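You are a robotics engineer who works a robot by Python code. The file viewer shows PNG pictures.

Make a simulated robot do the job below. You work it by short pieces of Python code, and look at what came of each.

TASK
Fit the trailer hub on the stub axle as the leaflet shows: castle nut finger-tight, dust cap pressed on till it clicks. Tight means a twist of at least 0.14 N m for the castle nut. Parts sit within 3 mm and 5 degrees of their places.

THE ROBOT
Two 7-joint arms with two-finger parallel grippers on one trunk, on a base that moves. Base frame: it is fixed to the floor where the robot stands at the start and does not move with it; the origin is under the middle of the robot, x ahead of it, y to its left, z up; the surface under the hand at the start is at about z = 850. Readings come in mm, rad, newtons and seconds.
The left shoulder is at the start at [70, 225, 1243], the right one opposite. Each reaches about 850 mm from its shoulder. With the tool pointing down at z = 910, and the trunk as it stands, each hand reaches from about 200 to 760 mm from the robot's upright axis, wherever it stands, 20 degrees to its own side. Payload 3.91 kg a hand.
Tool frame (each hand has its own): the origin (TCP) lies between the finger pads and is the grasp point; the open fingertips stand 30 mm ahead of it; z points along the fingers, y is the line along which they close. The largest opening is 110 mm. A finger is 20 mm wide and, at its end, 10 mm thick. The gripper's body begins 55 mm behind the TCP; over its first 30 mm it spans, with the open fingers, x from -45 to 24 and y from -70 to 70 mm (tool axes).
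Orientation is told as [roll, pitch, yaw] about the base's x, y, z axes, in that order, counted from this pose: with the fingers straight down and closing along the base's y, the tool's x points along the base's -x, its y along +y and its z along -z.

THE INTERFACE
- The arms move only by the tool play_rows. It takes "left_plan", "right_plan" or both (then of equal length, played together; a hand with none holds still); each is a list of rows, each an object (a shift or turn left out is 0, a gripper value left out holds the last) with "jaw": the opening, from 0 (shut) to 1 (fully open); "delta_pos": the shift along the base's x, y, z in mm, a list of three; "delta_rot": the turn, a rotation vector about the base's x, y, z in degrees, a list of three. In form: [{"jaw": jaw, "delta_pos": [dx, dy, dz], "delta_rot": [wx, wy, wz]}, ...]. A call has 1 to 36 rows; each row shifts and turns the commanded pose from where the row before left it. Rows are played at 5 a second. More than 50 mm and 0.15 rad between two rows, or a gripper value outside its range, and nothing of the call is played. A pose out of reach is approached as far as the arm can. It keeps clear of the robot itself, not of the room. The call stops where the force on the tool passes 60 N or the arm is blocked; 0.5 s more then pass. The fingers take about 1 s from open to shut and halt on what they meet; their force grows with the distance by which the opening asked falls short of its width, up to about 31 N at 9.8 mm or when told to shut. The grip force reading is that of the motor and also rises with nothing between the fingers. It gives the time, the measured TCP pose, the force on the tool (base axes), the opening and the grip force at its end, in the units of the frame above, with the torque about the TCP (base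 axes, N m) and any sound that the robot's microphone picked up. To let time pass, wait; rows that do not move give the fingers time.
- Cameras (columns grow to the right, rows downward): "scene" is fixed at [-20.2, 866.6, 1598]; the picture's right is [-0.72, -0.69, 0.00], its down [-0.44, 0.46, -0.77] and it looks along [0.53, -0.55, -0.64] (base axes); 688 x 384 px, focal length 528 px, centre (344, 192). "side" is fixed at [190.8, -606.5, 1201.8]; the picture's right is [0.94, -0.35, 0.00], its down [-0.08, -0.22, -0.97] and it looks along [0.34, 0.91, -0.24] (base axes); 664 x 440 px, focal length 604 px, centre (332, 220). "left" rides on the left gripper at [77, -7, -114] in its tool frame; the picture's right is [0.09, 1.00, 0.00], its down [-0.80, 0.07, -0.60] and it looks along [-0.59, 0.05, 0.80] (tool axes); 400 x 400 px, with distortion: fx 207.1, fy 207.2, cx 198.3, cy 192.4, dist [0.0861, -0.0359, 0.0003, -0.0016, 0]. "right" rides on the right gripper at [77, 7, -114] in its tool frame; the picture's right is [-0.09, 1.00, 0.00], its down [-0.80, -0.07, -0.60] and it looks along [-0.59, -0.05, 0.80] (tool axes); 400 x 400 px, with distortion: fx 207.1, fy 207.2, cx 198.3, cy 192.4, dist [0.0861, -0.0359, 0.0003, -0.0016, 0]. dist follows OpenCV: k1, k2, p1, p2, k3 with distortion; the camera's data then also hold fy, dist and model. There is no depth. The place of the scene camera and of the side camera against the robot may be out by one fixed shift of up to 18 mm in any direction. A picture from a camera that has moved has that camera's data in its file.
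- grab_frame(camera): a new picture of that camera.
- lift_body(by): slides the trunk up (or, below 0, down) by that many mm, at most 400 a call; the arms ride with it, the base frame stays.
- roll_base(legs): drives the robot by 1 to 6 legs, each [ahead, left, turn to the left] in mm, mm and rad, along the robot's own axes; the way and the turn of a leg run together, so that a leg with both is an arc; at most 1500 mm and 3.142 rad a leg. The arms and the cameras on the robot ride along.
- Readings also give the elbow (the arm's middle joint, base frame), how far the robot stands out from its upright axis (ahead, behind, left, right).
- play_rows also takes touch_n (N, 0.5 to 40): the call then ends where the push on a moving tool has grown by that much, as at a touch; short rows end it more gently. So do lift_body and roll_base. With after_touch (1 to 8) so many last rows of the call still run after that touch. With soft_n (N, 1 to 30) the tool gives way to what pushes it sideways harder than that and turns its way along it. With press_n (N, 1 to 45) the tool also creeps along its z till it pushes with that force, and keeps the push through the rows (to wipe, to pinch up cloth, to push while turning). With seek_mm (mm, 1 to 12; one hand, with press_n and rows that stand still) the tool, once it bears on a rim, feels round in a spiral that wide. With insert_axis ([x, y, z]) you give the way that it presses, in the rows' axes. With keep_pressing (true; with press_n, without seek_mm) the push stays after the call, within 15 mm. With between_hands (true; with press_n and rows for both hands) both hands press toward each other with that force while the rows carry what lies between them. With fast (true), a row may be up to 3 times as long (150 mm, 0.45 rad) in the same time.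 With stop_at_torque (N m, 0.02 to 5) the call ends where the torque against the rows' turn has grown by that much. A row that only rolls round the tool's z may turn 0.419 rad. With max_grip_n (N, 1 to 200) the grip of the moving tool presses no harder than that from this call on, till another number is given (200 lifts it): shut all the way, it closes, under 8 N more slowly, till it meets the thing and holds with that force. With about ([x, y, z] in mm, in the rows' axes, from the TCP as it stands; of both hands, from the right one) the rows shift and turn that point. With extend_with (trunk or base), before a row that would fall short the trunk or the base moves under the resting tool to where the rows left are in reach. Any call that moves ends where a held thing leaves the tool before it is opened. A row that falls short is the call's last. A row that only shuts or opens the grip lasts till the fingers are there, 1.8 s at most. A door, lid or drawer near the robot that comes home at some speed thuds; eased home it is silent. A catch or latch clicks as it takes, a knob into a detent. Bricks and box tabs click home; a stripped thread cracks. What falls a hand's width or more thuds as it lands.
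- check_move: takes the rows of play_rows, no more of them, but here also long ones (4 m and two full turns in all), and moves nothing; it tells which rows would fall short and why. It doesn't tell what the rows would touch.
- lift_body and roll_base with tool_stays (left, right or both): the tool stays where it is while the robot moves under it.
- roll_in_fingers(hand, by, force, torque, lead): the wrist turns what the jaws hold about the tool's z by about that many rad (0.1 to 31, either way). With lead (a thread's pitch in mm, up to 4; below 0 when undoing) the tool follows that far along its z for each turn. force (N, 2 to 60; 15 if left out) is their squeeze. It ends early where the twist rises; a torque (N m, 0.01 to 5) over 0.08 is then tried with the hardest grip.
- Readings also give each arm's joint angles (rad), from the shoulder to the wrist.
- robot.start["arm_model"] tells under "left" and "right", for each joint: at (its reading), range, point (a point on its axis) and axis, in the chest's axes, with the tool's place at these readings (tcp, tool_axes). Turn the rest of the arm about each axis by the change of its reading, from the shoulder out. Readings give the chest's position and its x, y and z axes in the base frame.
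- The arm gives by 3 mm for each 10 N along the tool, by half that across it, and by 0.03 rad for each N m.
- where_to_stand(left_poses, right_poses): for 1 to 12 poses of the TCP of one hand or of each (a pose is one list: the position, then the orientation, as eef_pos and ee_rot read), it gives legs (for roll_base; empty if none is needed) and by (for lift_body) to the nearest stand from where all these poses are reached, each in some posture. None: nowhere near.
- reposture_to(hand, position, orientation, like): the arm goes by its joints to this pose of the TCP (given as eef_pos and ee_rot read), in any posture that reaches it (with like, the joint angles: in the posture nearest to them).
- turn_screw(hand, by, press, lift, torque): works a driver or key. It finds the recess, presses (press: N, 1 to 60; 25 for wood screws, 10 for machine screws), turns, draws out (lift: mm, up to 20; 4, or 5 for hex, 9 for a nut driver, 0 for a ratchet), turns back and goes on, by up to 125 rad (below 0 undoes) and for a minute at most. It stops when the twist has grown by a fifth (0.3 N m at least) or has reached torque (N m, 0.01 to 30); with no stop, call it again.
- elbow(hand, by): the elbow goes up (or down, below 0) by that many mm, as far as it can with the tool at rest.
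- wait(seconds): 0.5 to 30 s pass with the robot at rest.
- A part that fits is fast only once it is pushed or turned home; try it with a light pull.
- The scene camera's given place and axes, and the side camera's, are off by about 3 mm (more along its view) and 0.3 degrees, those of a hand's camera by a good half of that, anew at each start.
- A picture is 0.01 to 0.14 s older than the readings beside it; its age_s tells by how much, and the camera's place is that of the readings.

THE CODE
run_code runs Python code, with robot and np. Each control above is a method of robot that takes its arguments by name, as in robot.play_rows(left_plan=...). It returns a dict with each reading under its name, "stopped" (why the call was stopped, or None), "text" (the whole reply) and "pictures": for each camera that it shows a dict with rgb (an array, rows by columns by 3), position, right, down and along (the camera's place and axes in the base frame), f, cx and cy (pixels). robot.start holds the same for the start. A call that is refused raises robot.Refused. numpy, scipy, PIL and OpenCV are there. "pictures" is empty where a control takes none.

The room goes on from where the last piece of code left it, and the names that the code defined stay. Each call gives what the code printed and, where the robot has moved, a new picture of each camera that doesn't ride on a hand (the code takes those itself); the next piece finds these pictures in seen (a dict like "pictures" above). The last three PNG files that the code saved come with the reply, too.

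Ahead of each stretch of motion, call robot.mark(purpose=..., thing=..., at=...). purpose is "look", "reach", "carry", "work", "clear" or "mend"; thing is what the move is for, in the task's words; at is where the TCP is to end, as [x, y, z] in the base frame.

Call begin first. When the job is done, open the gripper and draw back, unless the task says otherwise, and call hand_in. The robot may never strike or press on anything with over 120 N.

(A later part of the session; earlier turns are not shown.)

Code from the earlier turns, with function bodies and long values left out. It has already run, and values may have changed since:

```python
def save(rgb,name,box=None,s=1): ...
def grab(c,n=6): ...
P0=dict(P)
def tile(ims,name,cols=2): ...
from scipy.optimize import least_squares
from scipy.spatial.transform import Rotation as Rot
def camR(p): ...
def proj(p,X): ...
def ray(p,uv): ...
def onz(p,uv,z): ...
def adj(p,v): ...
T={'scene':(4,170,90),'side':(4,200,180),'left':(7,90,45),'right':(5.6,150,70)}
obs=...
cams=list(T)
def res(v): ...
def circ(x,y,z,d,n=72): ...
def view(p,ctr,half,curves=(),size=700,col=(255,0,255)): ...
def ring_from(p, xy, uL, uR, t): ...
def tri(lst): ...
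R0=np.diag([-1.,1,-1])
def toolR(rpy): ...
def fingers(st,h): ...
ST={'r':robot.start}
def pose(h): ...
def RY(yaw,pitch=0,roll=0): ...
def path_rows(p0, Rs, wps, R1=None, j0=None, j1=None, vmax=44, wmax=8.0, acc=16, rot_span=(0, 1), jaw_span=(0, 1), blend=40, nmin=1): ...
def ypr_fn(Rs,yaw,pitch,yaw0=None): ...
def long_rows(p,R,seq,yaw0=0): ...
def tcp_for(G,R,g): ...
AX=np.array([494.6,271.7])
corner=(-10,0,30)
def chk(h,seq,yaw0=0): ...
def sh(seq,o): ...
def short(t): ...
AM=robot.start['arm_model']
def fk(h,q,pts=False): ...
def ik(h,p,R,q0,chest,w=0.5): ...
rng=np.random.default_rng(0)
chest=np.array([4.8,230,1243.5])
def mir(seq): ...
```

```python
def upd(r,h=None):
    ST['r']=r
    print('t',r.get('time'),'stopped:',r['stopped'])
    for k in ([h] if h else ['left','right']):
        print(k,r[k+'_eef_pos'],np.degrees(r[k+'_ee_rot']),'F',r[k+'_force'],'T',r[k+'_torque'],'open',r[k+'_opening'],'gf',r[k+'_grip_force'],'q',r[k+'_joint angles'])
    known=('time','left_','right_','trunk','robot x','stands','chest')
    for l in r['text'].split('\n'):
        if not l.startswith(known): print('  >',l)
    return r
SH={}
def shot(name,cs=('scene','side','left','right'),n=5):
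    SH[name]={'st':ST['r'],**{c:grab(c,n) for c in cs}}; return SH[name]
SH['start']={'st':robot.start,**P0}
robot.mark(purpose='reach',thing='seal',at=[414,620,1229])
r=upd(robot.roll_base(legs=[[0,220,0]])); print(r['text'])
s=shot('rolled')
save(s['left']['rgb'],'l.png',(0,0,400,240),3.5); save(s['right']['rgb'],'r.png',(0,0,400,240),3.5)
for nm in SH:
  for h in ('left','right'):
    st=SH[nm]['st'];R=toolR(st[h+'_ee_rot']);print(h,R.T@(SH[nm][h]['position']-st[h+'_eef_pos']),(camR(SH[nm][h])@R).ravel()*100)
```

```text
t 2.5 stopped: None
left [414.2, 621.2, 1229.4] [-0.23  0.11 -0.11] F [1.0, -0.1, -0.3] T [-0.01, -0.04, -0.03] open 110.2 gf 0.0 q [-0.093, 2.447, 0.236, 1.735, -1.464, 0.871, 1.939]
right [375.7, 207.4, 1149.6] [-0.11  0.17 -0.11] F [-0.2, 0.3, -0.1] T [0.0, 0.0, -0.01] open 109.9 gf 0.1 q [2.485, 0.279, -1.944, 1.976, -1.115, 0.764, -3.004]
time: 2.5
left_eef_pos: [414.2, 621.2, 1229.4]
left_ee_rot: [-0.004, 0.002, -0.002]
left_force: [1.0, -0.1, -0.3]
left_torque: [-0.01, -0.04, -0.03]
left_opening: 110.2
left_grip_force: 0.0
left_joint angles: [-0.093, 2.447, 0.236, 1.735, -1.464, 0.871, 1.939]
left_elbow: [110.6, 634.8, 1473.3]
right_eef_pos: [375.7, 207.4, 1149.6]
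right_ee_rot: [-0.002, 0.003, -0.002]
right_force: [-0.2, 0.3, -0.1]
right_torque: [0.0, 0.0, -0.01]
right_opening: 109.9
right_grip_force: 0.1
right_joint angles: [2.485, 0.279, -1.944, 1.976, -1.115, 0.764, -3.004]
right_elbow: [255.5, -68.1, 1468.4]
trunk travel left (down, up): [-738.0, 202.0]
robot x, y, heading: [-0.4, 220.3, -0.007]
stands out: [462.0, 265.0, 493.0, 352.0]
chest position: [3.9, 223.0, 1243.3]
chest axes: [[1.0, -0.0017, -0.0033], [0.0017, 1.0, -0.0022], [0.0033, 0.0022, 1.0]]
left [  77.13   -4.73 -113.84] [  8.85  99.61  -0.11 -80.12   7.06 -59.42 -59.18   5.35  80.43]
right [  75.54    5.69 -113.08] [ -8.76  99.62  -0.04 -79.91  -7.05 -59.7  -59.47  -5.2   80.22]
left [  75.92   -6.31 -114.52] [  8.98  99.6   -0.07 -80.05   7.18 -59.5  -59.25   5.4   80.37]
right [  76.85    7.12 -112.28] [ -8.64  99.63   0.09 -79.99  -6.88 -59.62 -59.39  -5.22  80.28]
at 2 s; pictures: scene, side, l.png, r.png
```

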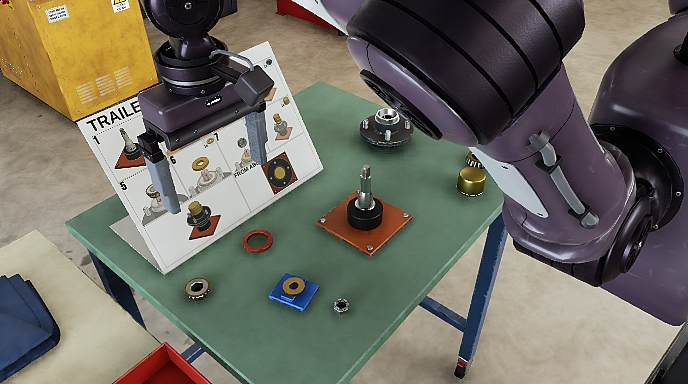

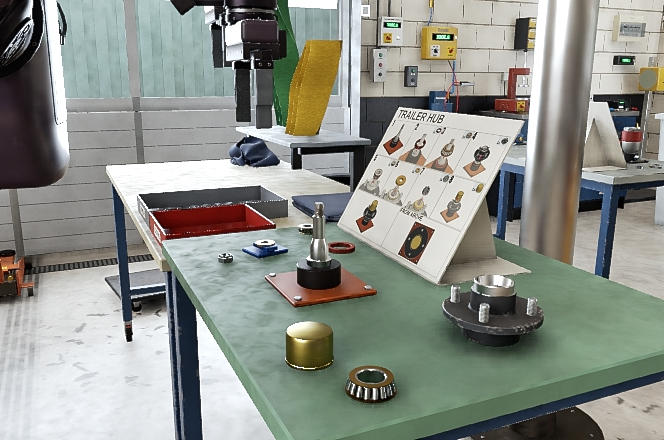

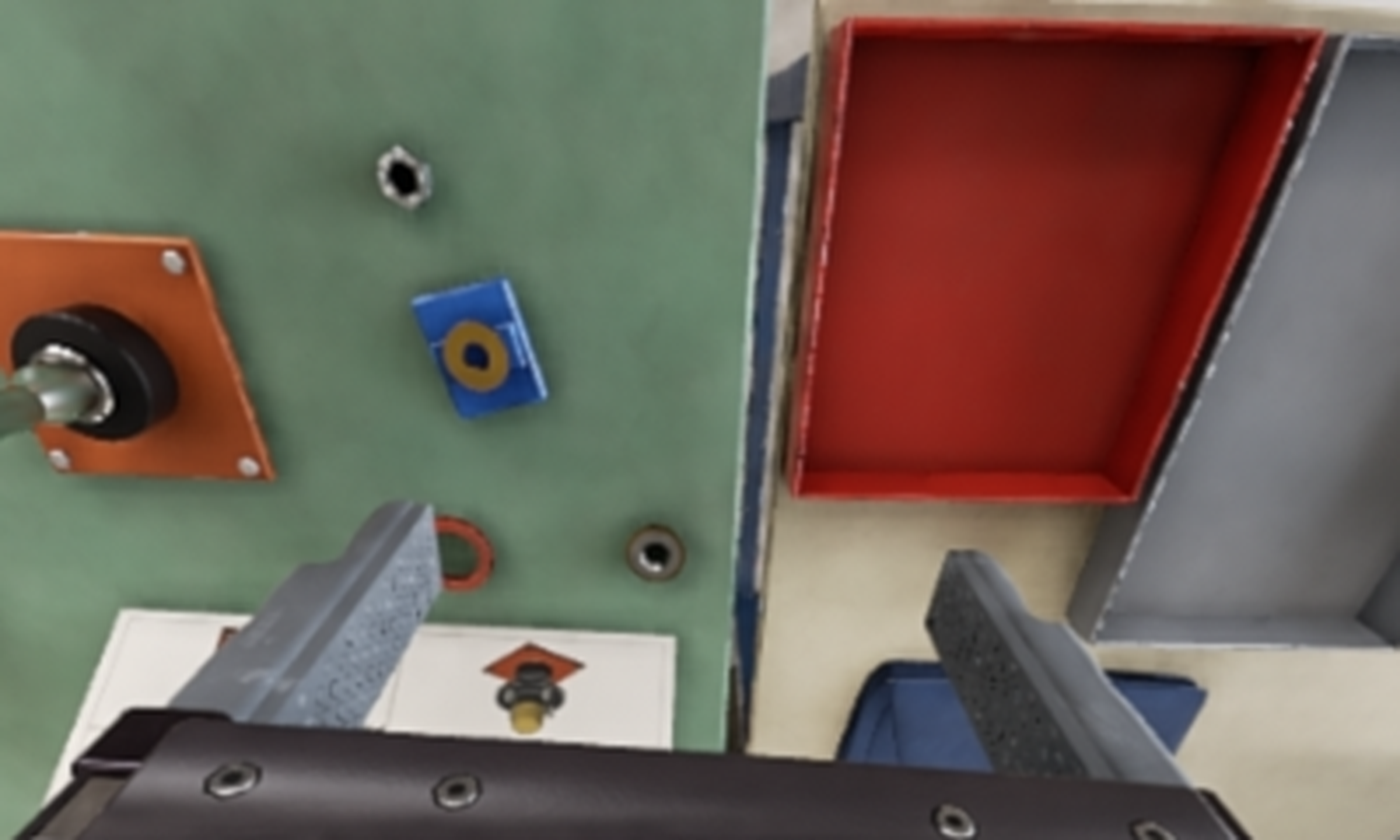

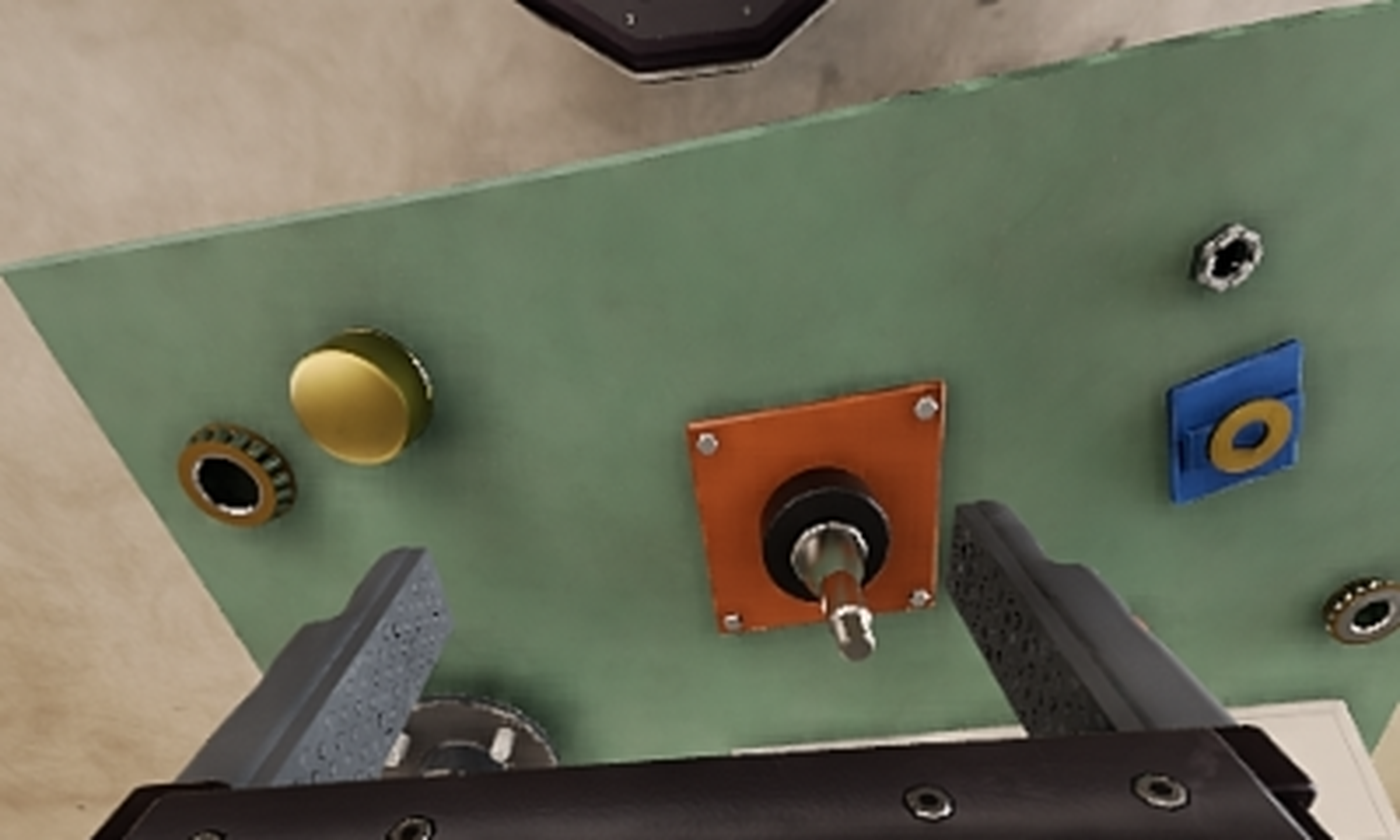

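```python
chest=np.array(ST['r']['chest position']); q0=np.array(ST['r']['left_joint angles'])
tp=np.array([520,490,1060.]); TR=RY(-180,33)
q1,e,m=ik('left',tp,TR,np.array([1.7,.7,-1.7,1.9,-1,-.4,-.7]),chest); print(q1,e,m)
for f in np.linspace(0,1,9):
    q=q0+(q1-q0)*f; a,b=fk('left',q); print(a+chest,b[:,2],fk('left',q,True)[3]+chest)
for h in ('left','right'): print(SH['start'][h]['position'],SH['rolled'][h]['position'])
```

```text
[ 1.91  1.17 -1.81  2.08 -1.21 -0.3  -0.7 ] 0.015733689121130292 0.2575400989583774
[ 409.26  619.53 1233.83] [ 0. -0. -1.] [ 110.17  634.38 1475.12]
[ 380.85  690.57 1213.14] [ 0.11 -0.02 -0.99] [  58.09  672.48 1441.75]
[ 363.98  725.86 1167.5 ] [ 0.18 -0.06 -0.98] [  25.93  703.62 1393.17]
[ 368.98  724.78 1113.06] [ 0.24 -0.11 -0.97] [  17.86  726.71 1339.16]
[ 394.44  692.99 1066.64] [ 0.28 -0.16 -0.95] [  33.54  741.12 1290.33]
[ 430.93  640.85 1038.7 ] [ 0.32 -0.18 -0.93] [  68.24  746.7  1256.08]
[ 467.58  581.3  1031.14] [ 0.36 -0.16 -0.92] [ 113.89  743.71 1242.87]
[ 497.59  527.38 1039.86] [ 0.44 -0.1  -0.89] [ 160.6   732.79 1253.23]
[ 520.01  490.   1059.99] [ 0.54 -0.   -0.84] [ 198.59  714.84 1285.47]
[ 336.7  395.5 1343.4] [ 338.5  615.5 1344.1]
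[ 299.4   -8.5 1263.4] [ 299.2  214.9 1262.1]
at 2 s; pictures: none, as the robot has not moved
```

```python
tp=np.array([535,480,1040.])
robot.mark(purpose='reach',thing='seal',at=tp.tolist())
r=upd(robot.reposture_to(hand='left',position=tp.tolist(),orientation=[0,float(np.radians(33)),-3.1415],like=[1.8,0.9,-1.75,1.95,-1.1,-0.35,-0.75]))
print(r['chest position'],r['left_elbow'])
s=shot('repo')
save(s['left']['rgb'],'l.png',(0,0,400,240),3.5)
```

```text
t 7.4 stopped: None
left [534.6, 480.8, 1039.7] [ -0.06  33.   179.91] F [-0.7, -0.5, 0.2] T [0.04, 0.01, 0.01] open 110.2 gf 0.0 q [1.763, 1.131, -1.703, 2.044, -1.203, -0.363, -0.716]
right [374.2, 206.9, 1148.4] [-0.06  0.17 -0.11] F [0.5, 0.5, 0.4] T [-0.02, -0.01, 0.01] open 109.9 gf 0.1 q [2.485, 0.279, -1.943, 1.977, -1.115, 0.763, -3.002]
[5.4, 222.9, 1243.4] [214.6, 707.8, 1269.1]
at 7 s; pictures: scene, side, l.png
```

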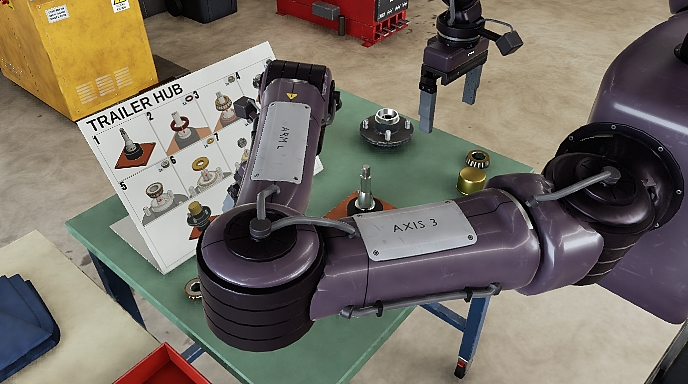

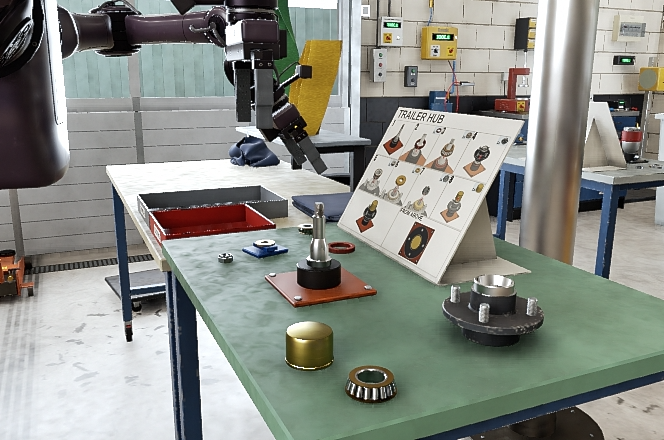

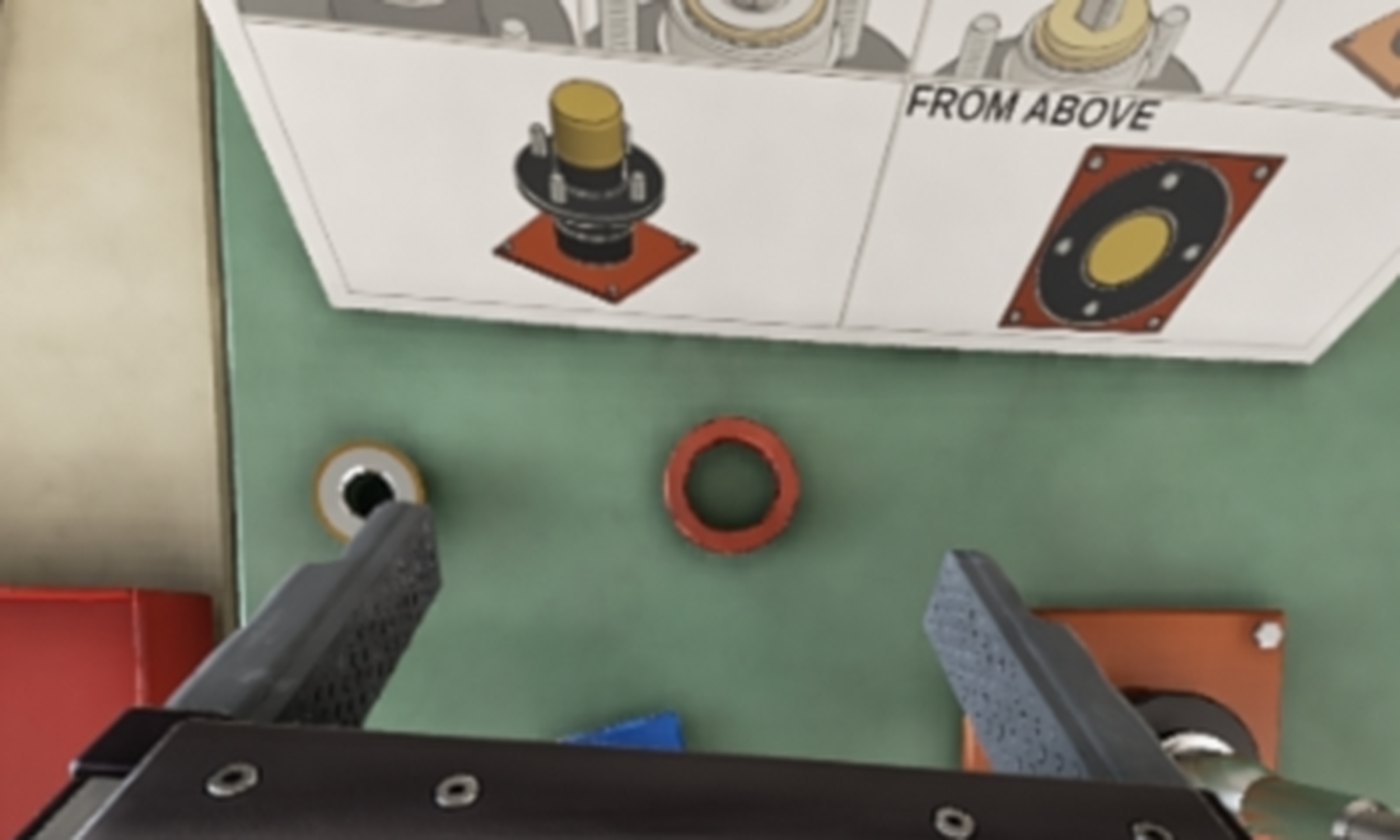

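```python
print(onz(s['left'],[(731/3.5,485/3.5)],853),onz(s['left'],[(367/3.5,493/3.5)],860),onz(s['left'],[(1269/3.5,635/3.5)],857))
CMD={'left':[tp.copy(),RY(-180,33),-180.],'right':[np.array([375.,207.3,1149.2]),RY(-0.11,0.17,-0.08),0.]}
def plan(h,wps,yaw=None,pitch=None,jaw=None,**k):
    p,R,y0=CMD[h]
    f=None if yaw is None else ypr_fn(R,yaw,pitch,y0)
    return path_rows(p,R,wps,f,j1=jaw,**k)
def commit(h,rows):
    p,R,y0=CMD[h]
    for w in rows:
        p=p+np.array(w.get('delta_pos',[0,0,0])); R=Rot.from_rotvec(np.radians(w.get('delta_rot',[0,0,0]))).as_matrix()@R
        e=np.degrees(Rot.from_matrix(R@R0).as_euler('xyz'))[2]; y0=e+360*round((y0-e)/360)
    CMD[h]=[p,R,y0]
def play(left=None,right=None,**k):
    d={h:list(v) for h,v in (('left',left),('right',right)) if v}
    n=max(map(len,d.values()))
    for h in d: d[h]+=[{'delta_pos':[0,0,0]}]*(n-len(d[h]))
    r=robot.play_rows(**{h+'_plan':v for h,v in d.items()},**k)
    upd(r,list(d)[0] if len(d)==1 else None)
    for h in d:
        commit(h,d[h]); e=np.array(r[h+'_eef_pos'])-CMD[h][0]; print(h,n,'rows; read-cmd',e,np.degrees(Rot.from_matrix(toolR(r[h+'_ee_rot'])@CMD[h][1].T).as_rotvec()))
    return r
def shot(name,cs=('scene','side','left','right'),n=5):
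    SH[name]={'st':ST['r'],'cmd':{h:(CMD[h][0].copy(),CMD[h][1].copy()) for h in CMD},**{c:grab(c,n) for c in cs}}; return SH[name]
SH['repo']['cmd']={h:(CMD[h][0].copy(),CMD[h][1].copy()) for h in CMD}
tl=tcp_for((606.5,459.5,880),RY(-180,33),corner); tr=np.array([435,-65,1130.])
L=plan('left',[tl+[-8,2,50],tl],-180,33,jaw=74); Rr=plan('right',[tr],-120,33,jaw=80)
print(len(L),len(Rr)); n=max(len(L),len(Rr))
L=plan('left',[tl+[-8,2,50],tl],-180,33,jaw=74,nmin=n)
c=robot.check_move(left_plan=L,right_plan=Rr)['text'];print(c)
if 'short' not in c:
    robot.mark(purpose='reach',thing='seal',at=tl.tolist())
    r=play(L,Rr)
    s=shot('seal_pre')
    save(s['left']['rgb'],'l.png',(0,0,400,240),3.5); save(s['right']['rgb'],'r.png',(0,0,400,240),3.5)
```

```text
[[604.39 458.6  853.  ]] [[586.07 610.05 860.  ]] [[555.51 215.64 857.  ]]
6 18
every row is in reach
t 12.1 stopped: None
left [599.1, 459.8, 911.4] [ -0.06  33.   179.91] F [-0.1, 1.6, -0.5] T [-0.03, 0.03, 0.01] open 74.1 gf 0.0 q [1.518, 0.906, -1.84, 1.698, -0.819, -0.464, -0.906]
right [435.4, -65.9, 1130.2] [  -0.23   32.95 -120.15] F [-0.3, -0.7, -0.1] T [-0.01, 0.01, 0.02] open 79.9 gf 0.2 q [2.44, 1.492, -2.07, 2.082, -1.306, 0.468, -1.883]
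  > left joints allow a turn about the tool's z of: [2.443, -6.283]
  > right joints allow a turn about the tool's z of: [4.887, -1.047]
left 18 rows; read-cmd [0.55 0.3  0.79] [ 0.05 -0.   -0.06]
right 18 rows; read-cmd [ 0.4 -0.9  0.2] [ 0.05  0.19 -0.02]
at 12 s; pictures: scene, side, l.png, r.png
```

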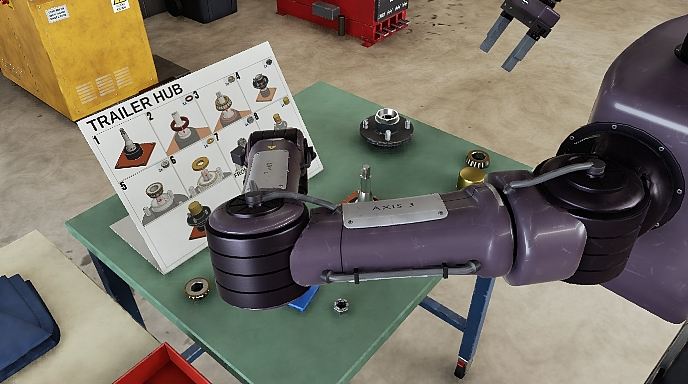

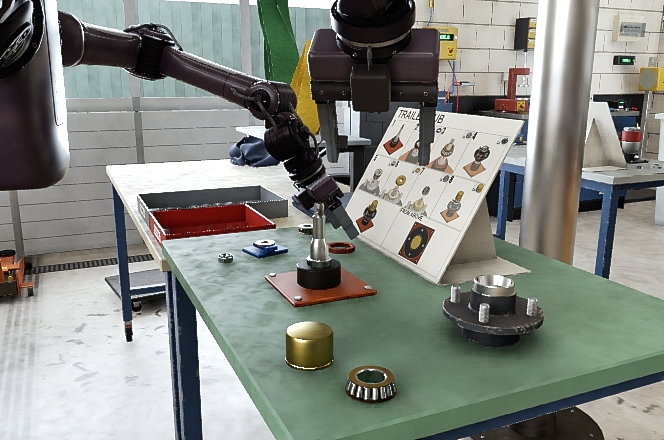

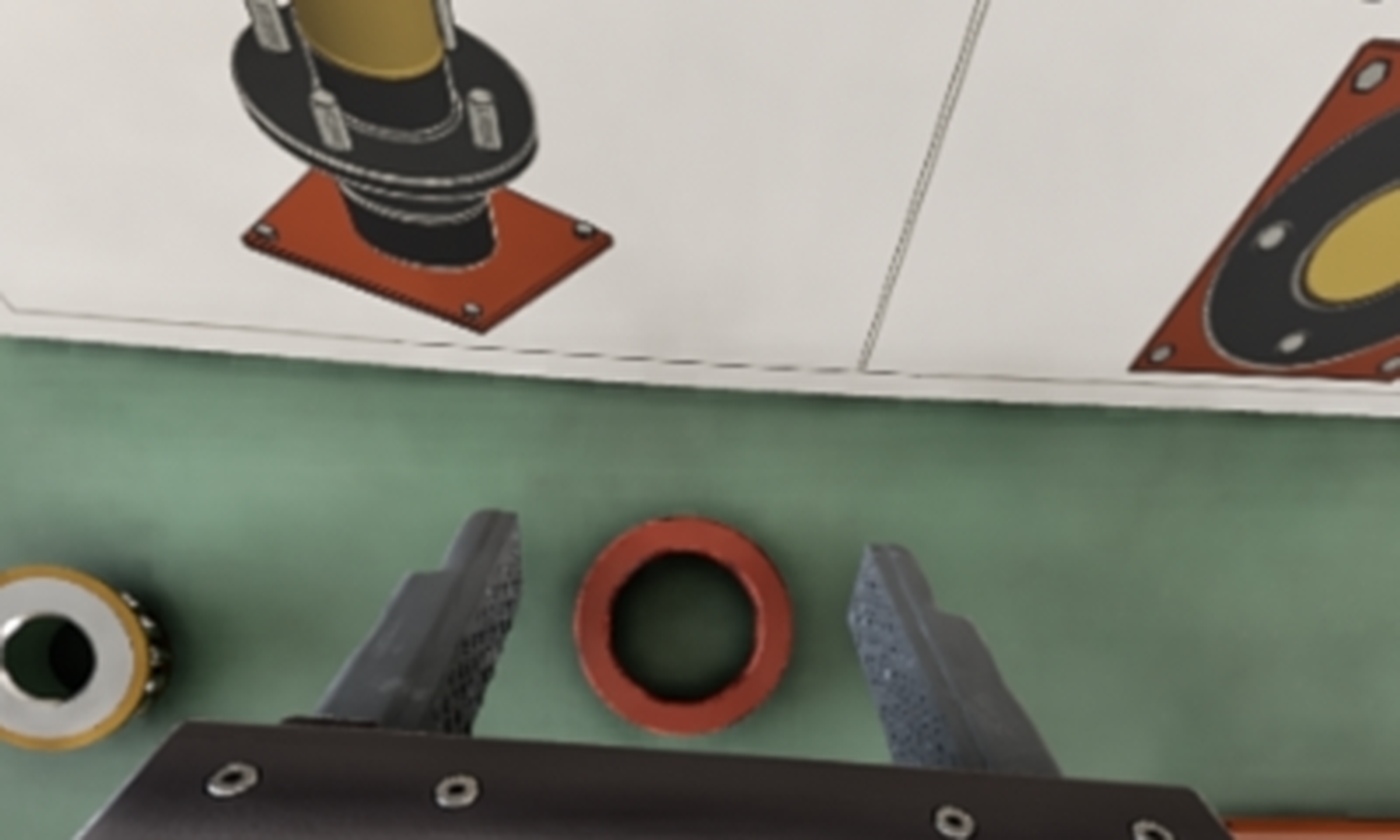

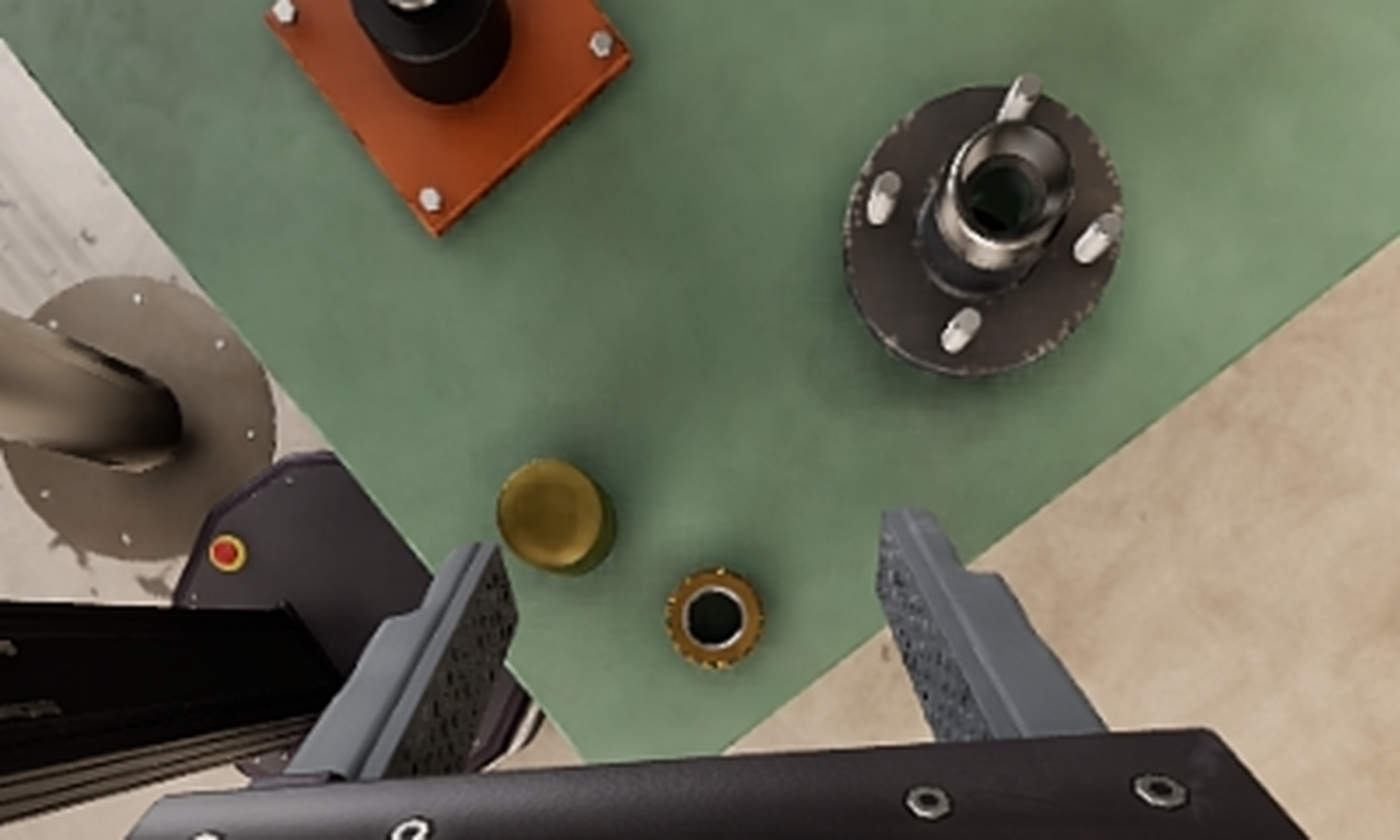

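```python
OB=[]  # shot, cam, name, uv
for n in obs:
    for c,uv in obs[n].items():
        s_,a,b=T[c]; OB.append(('start',c,n,np.array(uv)/s_+[a,b]))
def add(sh_,c,d,s_=3.5,o=(0,0)):
    for n,uv in d.items(): OB.append((sh_,c,n,np.array(uv)/s_+o))
add('rolled','left',dict(B2=(173,262),B3=(248,466),B4=(58,460),nut=(401,177),washer=(476,356),ob=(656,554),C2=(190,240),C3=(273,479)))
add('rolled','right',dict(B1=(707,444),B2=(927,408),B3=(920,599),B4=(732,623),top=(857,646),washer=(1251,435),nut=(1232,258),ib=(227,484),cap=(349,407),ob=(1373,612),C1=(688,425),C2=(945,381),C3=(935,606),corner=(1,272)))
add('repo','left',dict(seal=(731,485),ob=(367,493),B4=(1269,635)))
add('seal_pre','left',dict(seal=(684,626),ob=(48,657)))
add('seal_pre','right',dict(B1=(429,198),B4=(601,42),B2=(284,9),ib=(715,618),cap=(550,514),hub=(1013,180),C1=(436,234)))
FO=[('left',110.2,[(432,505),(442,587),(948,550),(923,625)]),('left',74.1,[(517,513),(521,595),(866,545),(848,618)]),
    ('right',109.9,[(426,547),(454,622),(957,505),(945,586)]),('right',79.9,[(497,543),(518,616),(884,510),(877,592)])]
def nominal_mount(h):
    ps=[];Ms=[]
    for s_ in SH.values():
        if h in s_:
            R=toolR(s_['st'][h+'_ee_rot']); ps.append(R.T@(s_[h]['position']-s_['st'][h+'_eef_pos'])); Ms.append(camR(s_[h])@R)
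    m={k:P0[h][k] for k in ('f','fy','cx','cy','dist')}; m['position']=np.mean(ps,0); m['right'],m['down'],m['along']=np.mean(Ms,0); return m
def toolpose(s_,h,NM):
    st=s_['st']; R1=toolR(st[h+'_ee_rot']); R2=camR(s_[h]).T@camR(NM[h])
    R=Rot.from_matrix([R1,R2]).mean().as_matrix()
    return (np.array(st[h+'_eef_pos'])+s_[h]['position']-R@NM[h]['position'])/2,R
def place(m,p,R):
    q=dict(m); q['position']=p+R@m['position']; q['right'],q['down'],q['along']=camR(m)@R.T; return q
def bundle():
    global NM,MT,CF,PT
    NM={h:nominal_mount(h) for h in ('left','right')}
    names=sorted({o[2] for o in OB}); hs=sorted({(o[0],o[1]) for o in OB if o[1] in NM}); TP={k:toolpose(SH[k[0]],k[1],NM) for k in hs}
    o1=26; o2=o1+6*len(hs)
    def res(v):
        B={c:adj(P0[c] if i<2 else NM[c],v[6*i:6*i+6]) for i,c in enumerate(cams)}; out=[]; CC={}
        for i,k in enumerate(hs):
            w=v[o1+6*i:o1+6*i+6]; CC[k]=place(B[k[1]],TP[k][0]+w[:3],Rot.from_rotvec(np.radians(w[3:])).as_matrix()@TP[k][1]); out+=[w[:3]/.5,w[3:]/.06]
        for sh_,c,n,uv in OB:
            j=names.index(n); out.append((proj(CC.get((sh_,c),B[c]),v[o2+3*j:o2+3*j+3])[0]-uv)/.4)
        for h,o,L in FO:
            X=[(sx*(10+v[24]),sy*(o/2+v[25]),30) for sy in (-1,1) for sx in (1,-1)]
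            out.append(((proj(B[h],X)-np.array(L)/3.5)/.7).ravel())
        for i in range(4): out+=[v[6*i:6*i+3]/(10 if i<2 else 1.8),v[6*i+3:6*i+6]/(.3 if i<2 else .22)]
        out.append(v[24:26]/.7); return np.concatenate(out)
    s=least_squares(res,np.r_[np.zeros(o2),np.tile([450,200,870],len(names))]); v=s.x
    CF={c:v[6*i:6*i+6] for i,c in enumerate(cams)}; MT={h:adj(NM[h],CF[h]) for h in NM}; PT={n:v[o2+3*j:o2+3*j+3] for j,n in enumerate(names)}
    print(CF,v[24:26],s.cost,len(s.fun)-len(v)); print({h:MT[h]['position'] for h in MT})
    for i,k in enumerate(hs): print(k,v[o1+6*i:o1+6*i+6], (TP[k][0]+v[o1+6*i:o1+6*i+3]-SH[k[0]]['cmd'][k[1]][0]) if 'cmd' in SH[k[0]] else '')
    for n in names: print(n,PT[n])
    print('bolt centre',np.mean([PT[b] for b in ('B1','B2','B3','B4')],0))
def cam(s_,c,cmd=0.):
    if c in ('scene','side'): return adj(s_[c],CF[c])
    p,R=toolpose(s_,c,NM)
    if cmd: p=p*(1-cmd)+cmd*s_['cmd'][c][0]
    q=place(MT[c],p,R); q['rgb']=s_[c]['rgb']; q['tool']=(p,R); return q
bundle()
```

```text
{'scene': array([ -2.6 ,  -3.51, -16.28,   0.25,  -0.23,   0.08]), 'side': array([ -4.27,  -1.55, -15.14,   0.16,  -0.23,  -0.02]), 'left': array([ 0.51, -0.91, -1.11, -0.11,  0.07, -0.24]), 'right': array([ 0.21,  1.43,  1.49,  0.07, -0.05,  0.07])} [-0.36  0.72] 55.177142125715456 148
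{'left': array([  77.68,   -6.96, -114.96]), 'right': array([  76.21,    7.56, -112.07])}
('repo', 'left') [-0.12  0.15 -0.07  0.    0.01  0.03] [ 0.36  0.58 -0.38]
('rolled', 'left') [-0.22  0.41 -0.14  0.04  0.02 -0.02] 
('rolled', 'right') [ 0.02 -0.07  0.34 -0.01  0.02 -0.01] 
('seal_pre', 'left') [ 0.31 -0.5  -0.05 -0.01 -0.    0.  ] [0.76 0.71 0.84]
('seal_pre', 'right') [-0.15 -0.   -0.14  0.01  0.03 -0.04] [ 0.23 -1.46  0.61]
('start', 'left') [ 0.05 -0.26  0.03 -0.02 -0.01  0.01] 
('start', 'right') [ 0.13  0.29  0.1   0.01 -0.02  0.04] 
B1 [437.64 209.22 860.3 ]
B2 [429.95 327.55 859.91]
B3 [548.02 335.51 859.89]
B4 [555.56 216.66 860.05]
C1 [428.95 198.37 853.84]
C2 [419.05 336.71 854.59]
C3 [556.95 346.89 855.28]
cap [397.27  33.64 886.57]
corner [ 331.83 -127.36  847.71]
hub [648.66  21.35 923.63]
ib [438.28 -58.77 865.09]
nut [375.86 460.84 859.27]
ob [584.03 609.76 862.32]
seal [603.44 459.4  855.63]
top [493.13 271.5  988.16]
washer [458.98 493.82 867.94]
bolt centre [492.79 272.23 860.04]
at 12 s; pictures: none, as the robot has not moved
```

```python
RL=RY(-180,33)
g=tcp_for((602.9,459.0,852),RL,corner)
robot.mark(purpose='reach',thing='seal',at=(g-[0,0,4]).tolist())
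r=play(plan('left',[g],vmax=14,acc=7))
def dz(d,n): return [{'delta_pos':[0,0,float(d)]} for i in range(n)]
r=play(dz(-1,7)+dz(1.2,1),touch_n=2.5,after_touch=1)
print('corner',np.array(r['left_eef_pos'])+RL@corner)
CMD['left'][0][2]=r['left_eef_pos'][2]
s=shot('seal_at',('left','side'))
c=cam(s,'left'); print(c['tool'][0]+RL@corner)
tile([view(c,PT['seal'],70,[circ(*PT['seal'],54),circ(*PT['seal'],40)]),view(cam(s,'side'),PT['seal'],30)],'a.png')
```

```text
t 13.2 stopped: None
left [594.3, 457.7, 883.7] [ -0.06  33.   179.91] F [-0.3, -0.3, -0.3] T [0.0, 0.0, -0.03] open 74.1 gf 0.1 q [1.464, 0.892, -1.862, 1.677, -0.745, -0.49, -0.934]
  > left joints allow a turn about the tool's z of: [2.443, -6.283]
left 4 rows; read-cmd [-0.65 -1.3   1.09] [ 0.05 -0.   -0.06]
t 15.0 stopped: None
left [595.6, 458.3, 882.4] [ -0.06  33.   179.91] F [0.9, 0.2, 0.7] T [-0.03, 0.04, 0.03] open 74.1 gf 0.1 q [1.459, 0.89, -1.862, 1.672, -0.74, -0.489, -0.939]
  > left joints allow a turn about the tool's z of: [2.443, -6.283]
  > a touch in row 4; it went on from row 8
left 8 rows; read-cmd [ 0.65 -0.7   5.59] [ 0.05 -0.   -0.06]
corner [603.55 458.3  851.79]
[603.8  458.62 852.18]
at 15 s; pictures: scene, side, a.png
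```

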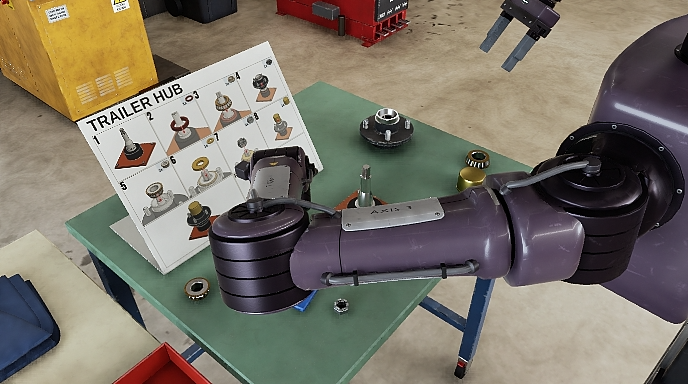

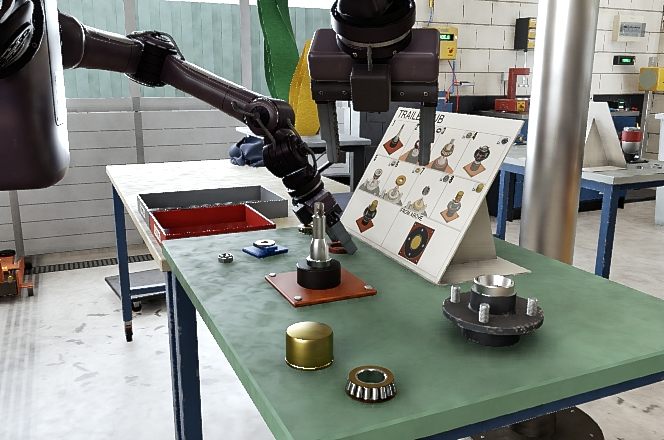

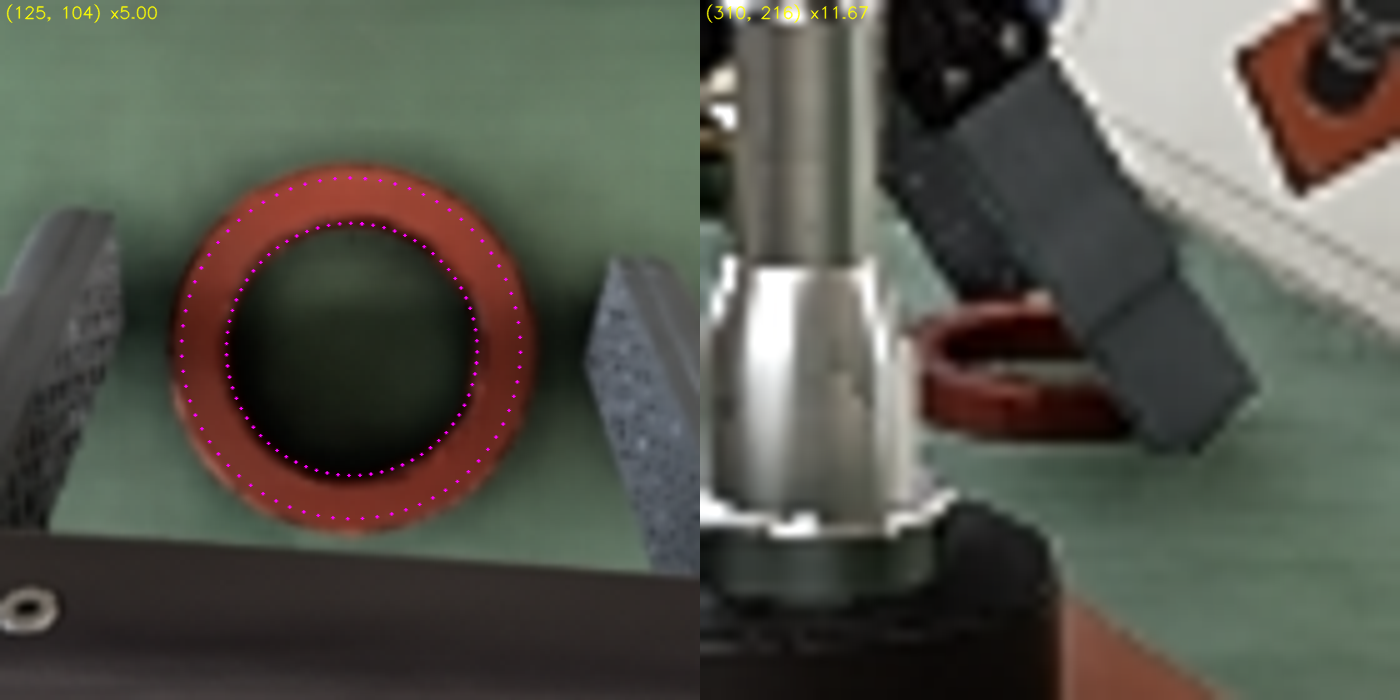

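```python
add('seal_at','left',dict(seal=(354,349)),5,(125,104))
r=play([{'jaw':0,'delta_pos':[0,0,-0.5]}],max_grip_n=22)
if 52<r['left_opening']<61:
    AX=np.array([492.9,272.0])
    g=tcp_for((AX[0]-0.5,AX[1],1005),RL,corner); p=CMD['left'][0]
    L=plan('left',[p+[-5,-5,130],g+[25,50,20],g],blend=[90,40],vmax=40,acc=12)
    c=robot.check_move(left_plan=L)['text'];print(c)
    if 'short' not in c:
        robot.mark(purpose='carry',thing='seal',at=g.tolist())
        r=play(L)
        s=shot('seal_over',('left','side','scene'))
        c=cam(s,'left'); cv=[circ(*AX,990,16),circ(*AX,887,72),circ(*AX,897,41)]
        tile([view(c,(*AX,950),70,cv),view(c,(*AX,950),25),view(cam(s,'side'),(*AX,980),40,cv),view(cam(s,'scene'),(*AX,980),40,cv)],'a.png')
```

```text
t 16.7 stopped: None
left [595.5, 458.5, 882.3] [ -0.34  32.83 179.68] F [-0.6, -0.2, -0.1] T [-0.01, -0.02, 0.0] open 57.0 gf 18.3 q [1.461, 0.887, -1.861, 1.667, -0.749, -0.485, -0.935]
  > left joints allow a turn about the tool's z of: [2.443, -6.283]
left 1 rows; read-cmd [ 0.55 -0.5   0.4 ] [ 0.29  0.17 -0.13]
every row is in reach
t 19.3 stopped: None
left [482.9, 274.4, 1035.9] [ -0.23  33.   179.91] F [0.0, -0.5, -0.1] T [0.01, 0.03, 0.02] open 57.0 gf 18.6 q [2.061, 0.377, -1.979, 2.075, -1.218, -0.281, 0.094]
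  > left joints allow a turn about the tool's z of: [3.316, -2.967]
left 11 rows; read-cmd [-1.55  2.4   0.29] [ 0.19 -0.    0.03]
at 19 s; pictures: scene, side, a.png
```

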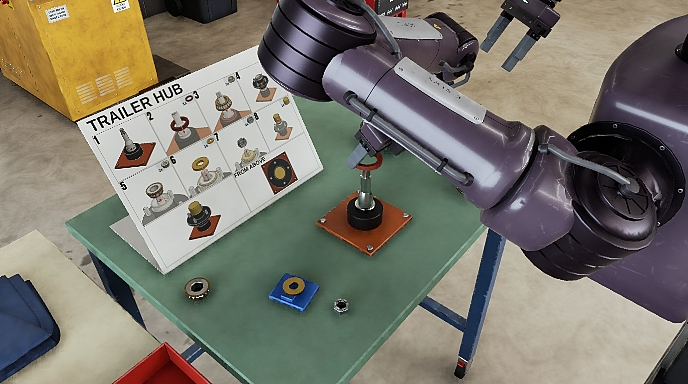

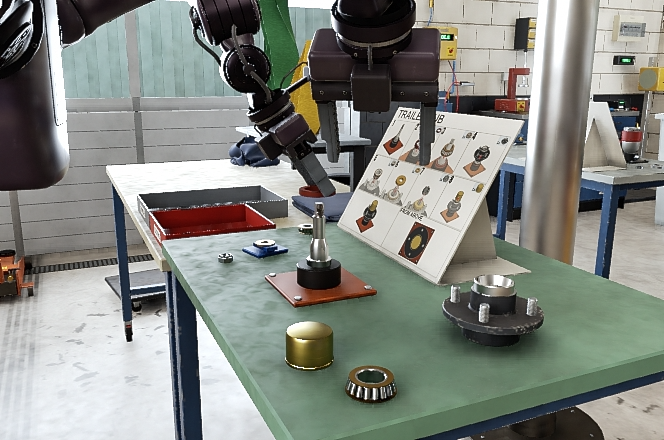

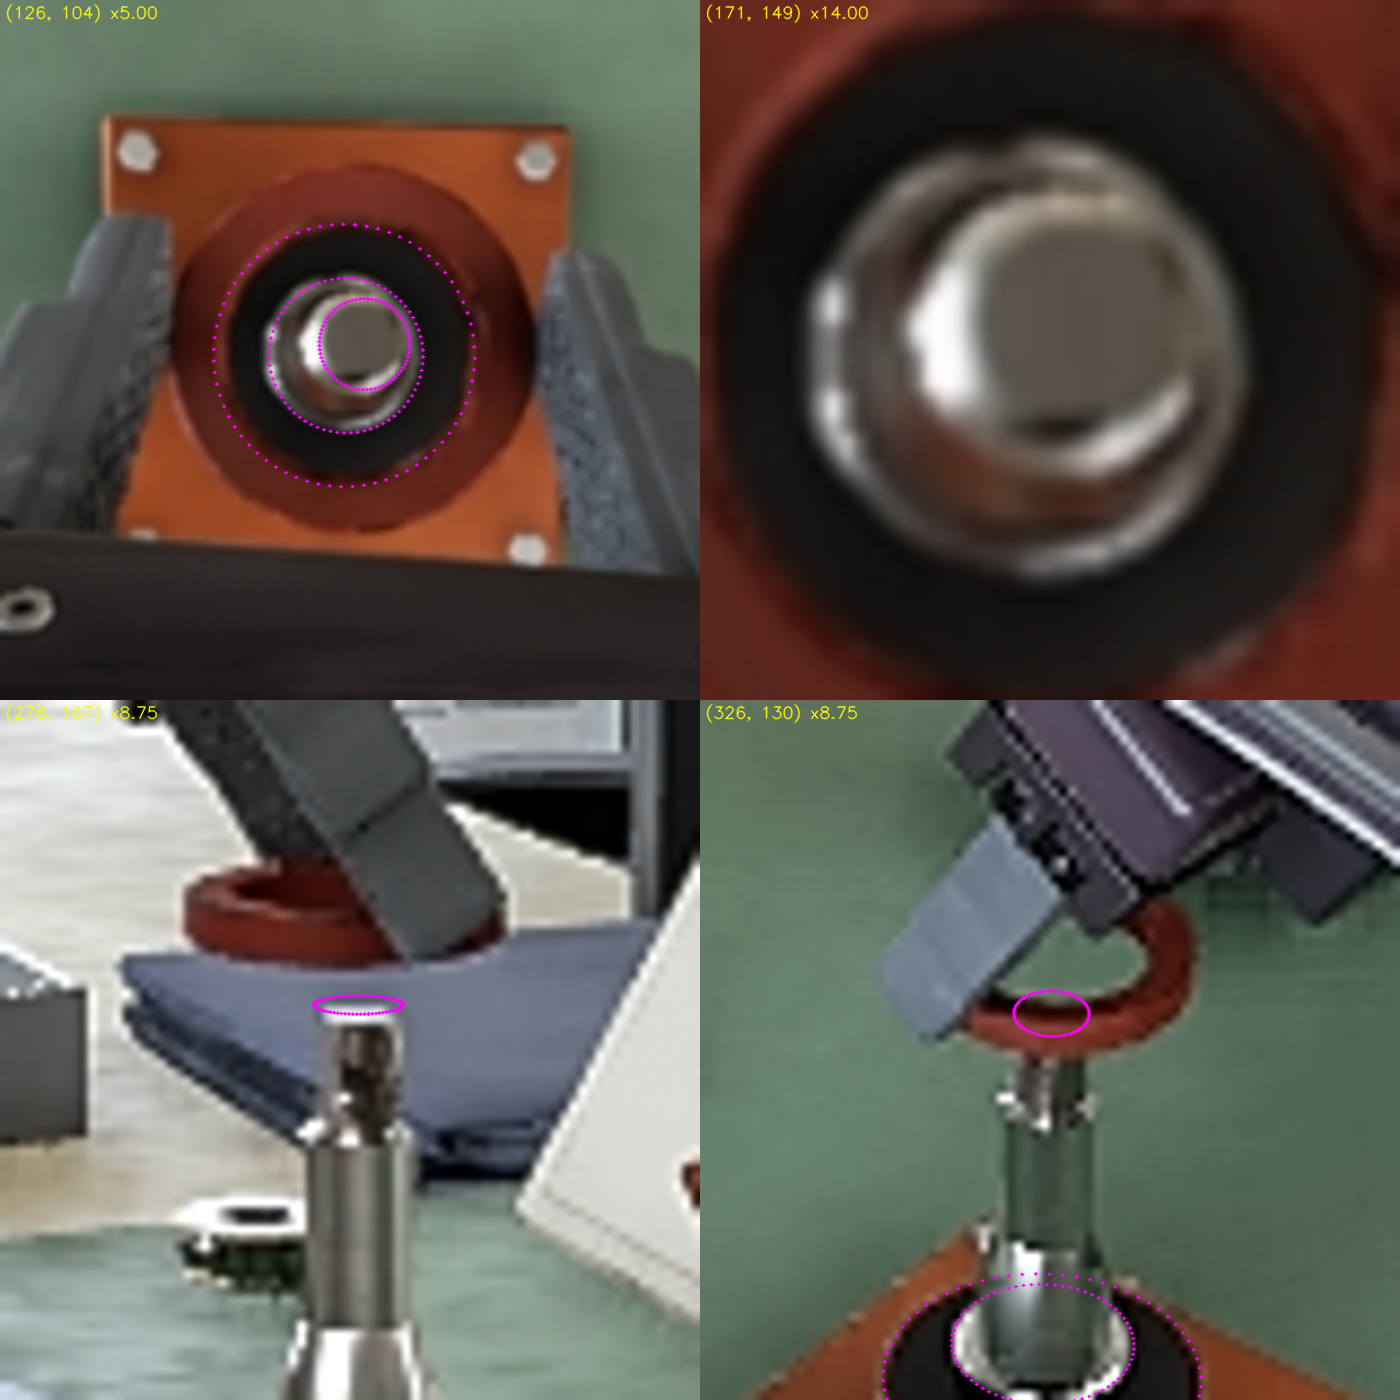

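```python
add('seal_over','left',dict(B3=(138,151),B4=(537,161),B1=(527,551)),5,(126,104))
c=cam(s,'left'); p,R=c['tool']; zc=(p+R@corner)[2]
a=onz(c,[np.array((355,349))/5+(126,104)],zc+6.5)[0]; b=onz(c,[np.array((329,355))/14+(171,149)],897)[0]
print(p,a,b)
d=b-a; d[2]=0
p0=CMD['left'][0]; g=p0+d+[0,0,906-zc]
robot.mark(purpose='carry',thing='seal',at=(g-[0,0,18]).tolist())
r=play(plan('left',[p0+d+[0,0,-20],g],vmax=20,acc=8,blend=10))
s=shot('seal_low',('left','side','scene'))
c=cam(s,'left'); cv=[circ(*AX,887,72),circ(*AX,897,41)]; print(c['tool'][0])
tile([view(c,(*AX,950),60,cv),view(c,(*AX,989),40),view(cam(s,'side'),(*AX,945),50),view(cam(s,'scene'),(*AX,930),40)],'a.png')
```

```text
[ 483.47  274.66 1035.08] [ 491.21  274.42 1010.97] [493.82 272.98 897.  ]
t 21.2 stopped: None
left [487.2, 270.9, 936.4] [ -0.23  33.   179.91] F [0.2, -0.2, 0.3] T [-0.01, -0.02, 0.0] open 57.0 gf 18.1 q [1.855, 0.295, -2.126, 1.969, -1.068, -0.499, 0.054]
  > left joints allow a turn about the tool's z of: [3.316, -3.142]
left 7 rows; read-cmd [ 0.14  0.34 -0.73] [ 0.19 -0.    0.03]
[487.38 271.25 936.93]
at 21 s; pictures: scene, side, a.png
```

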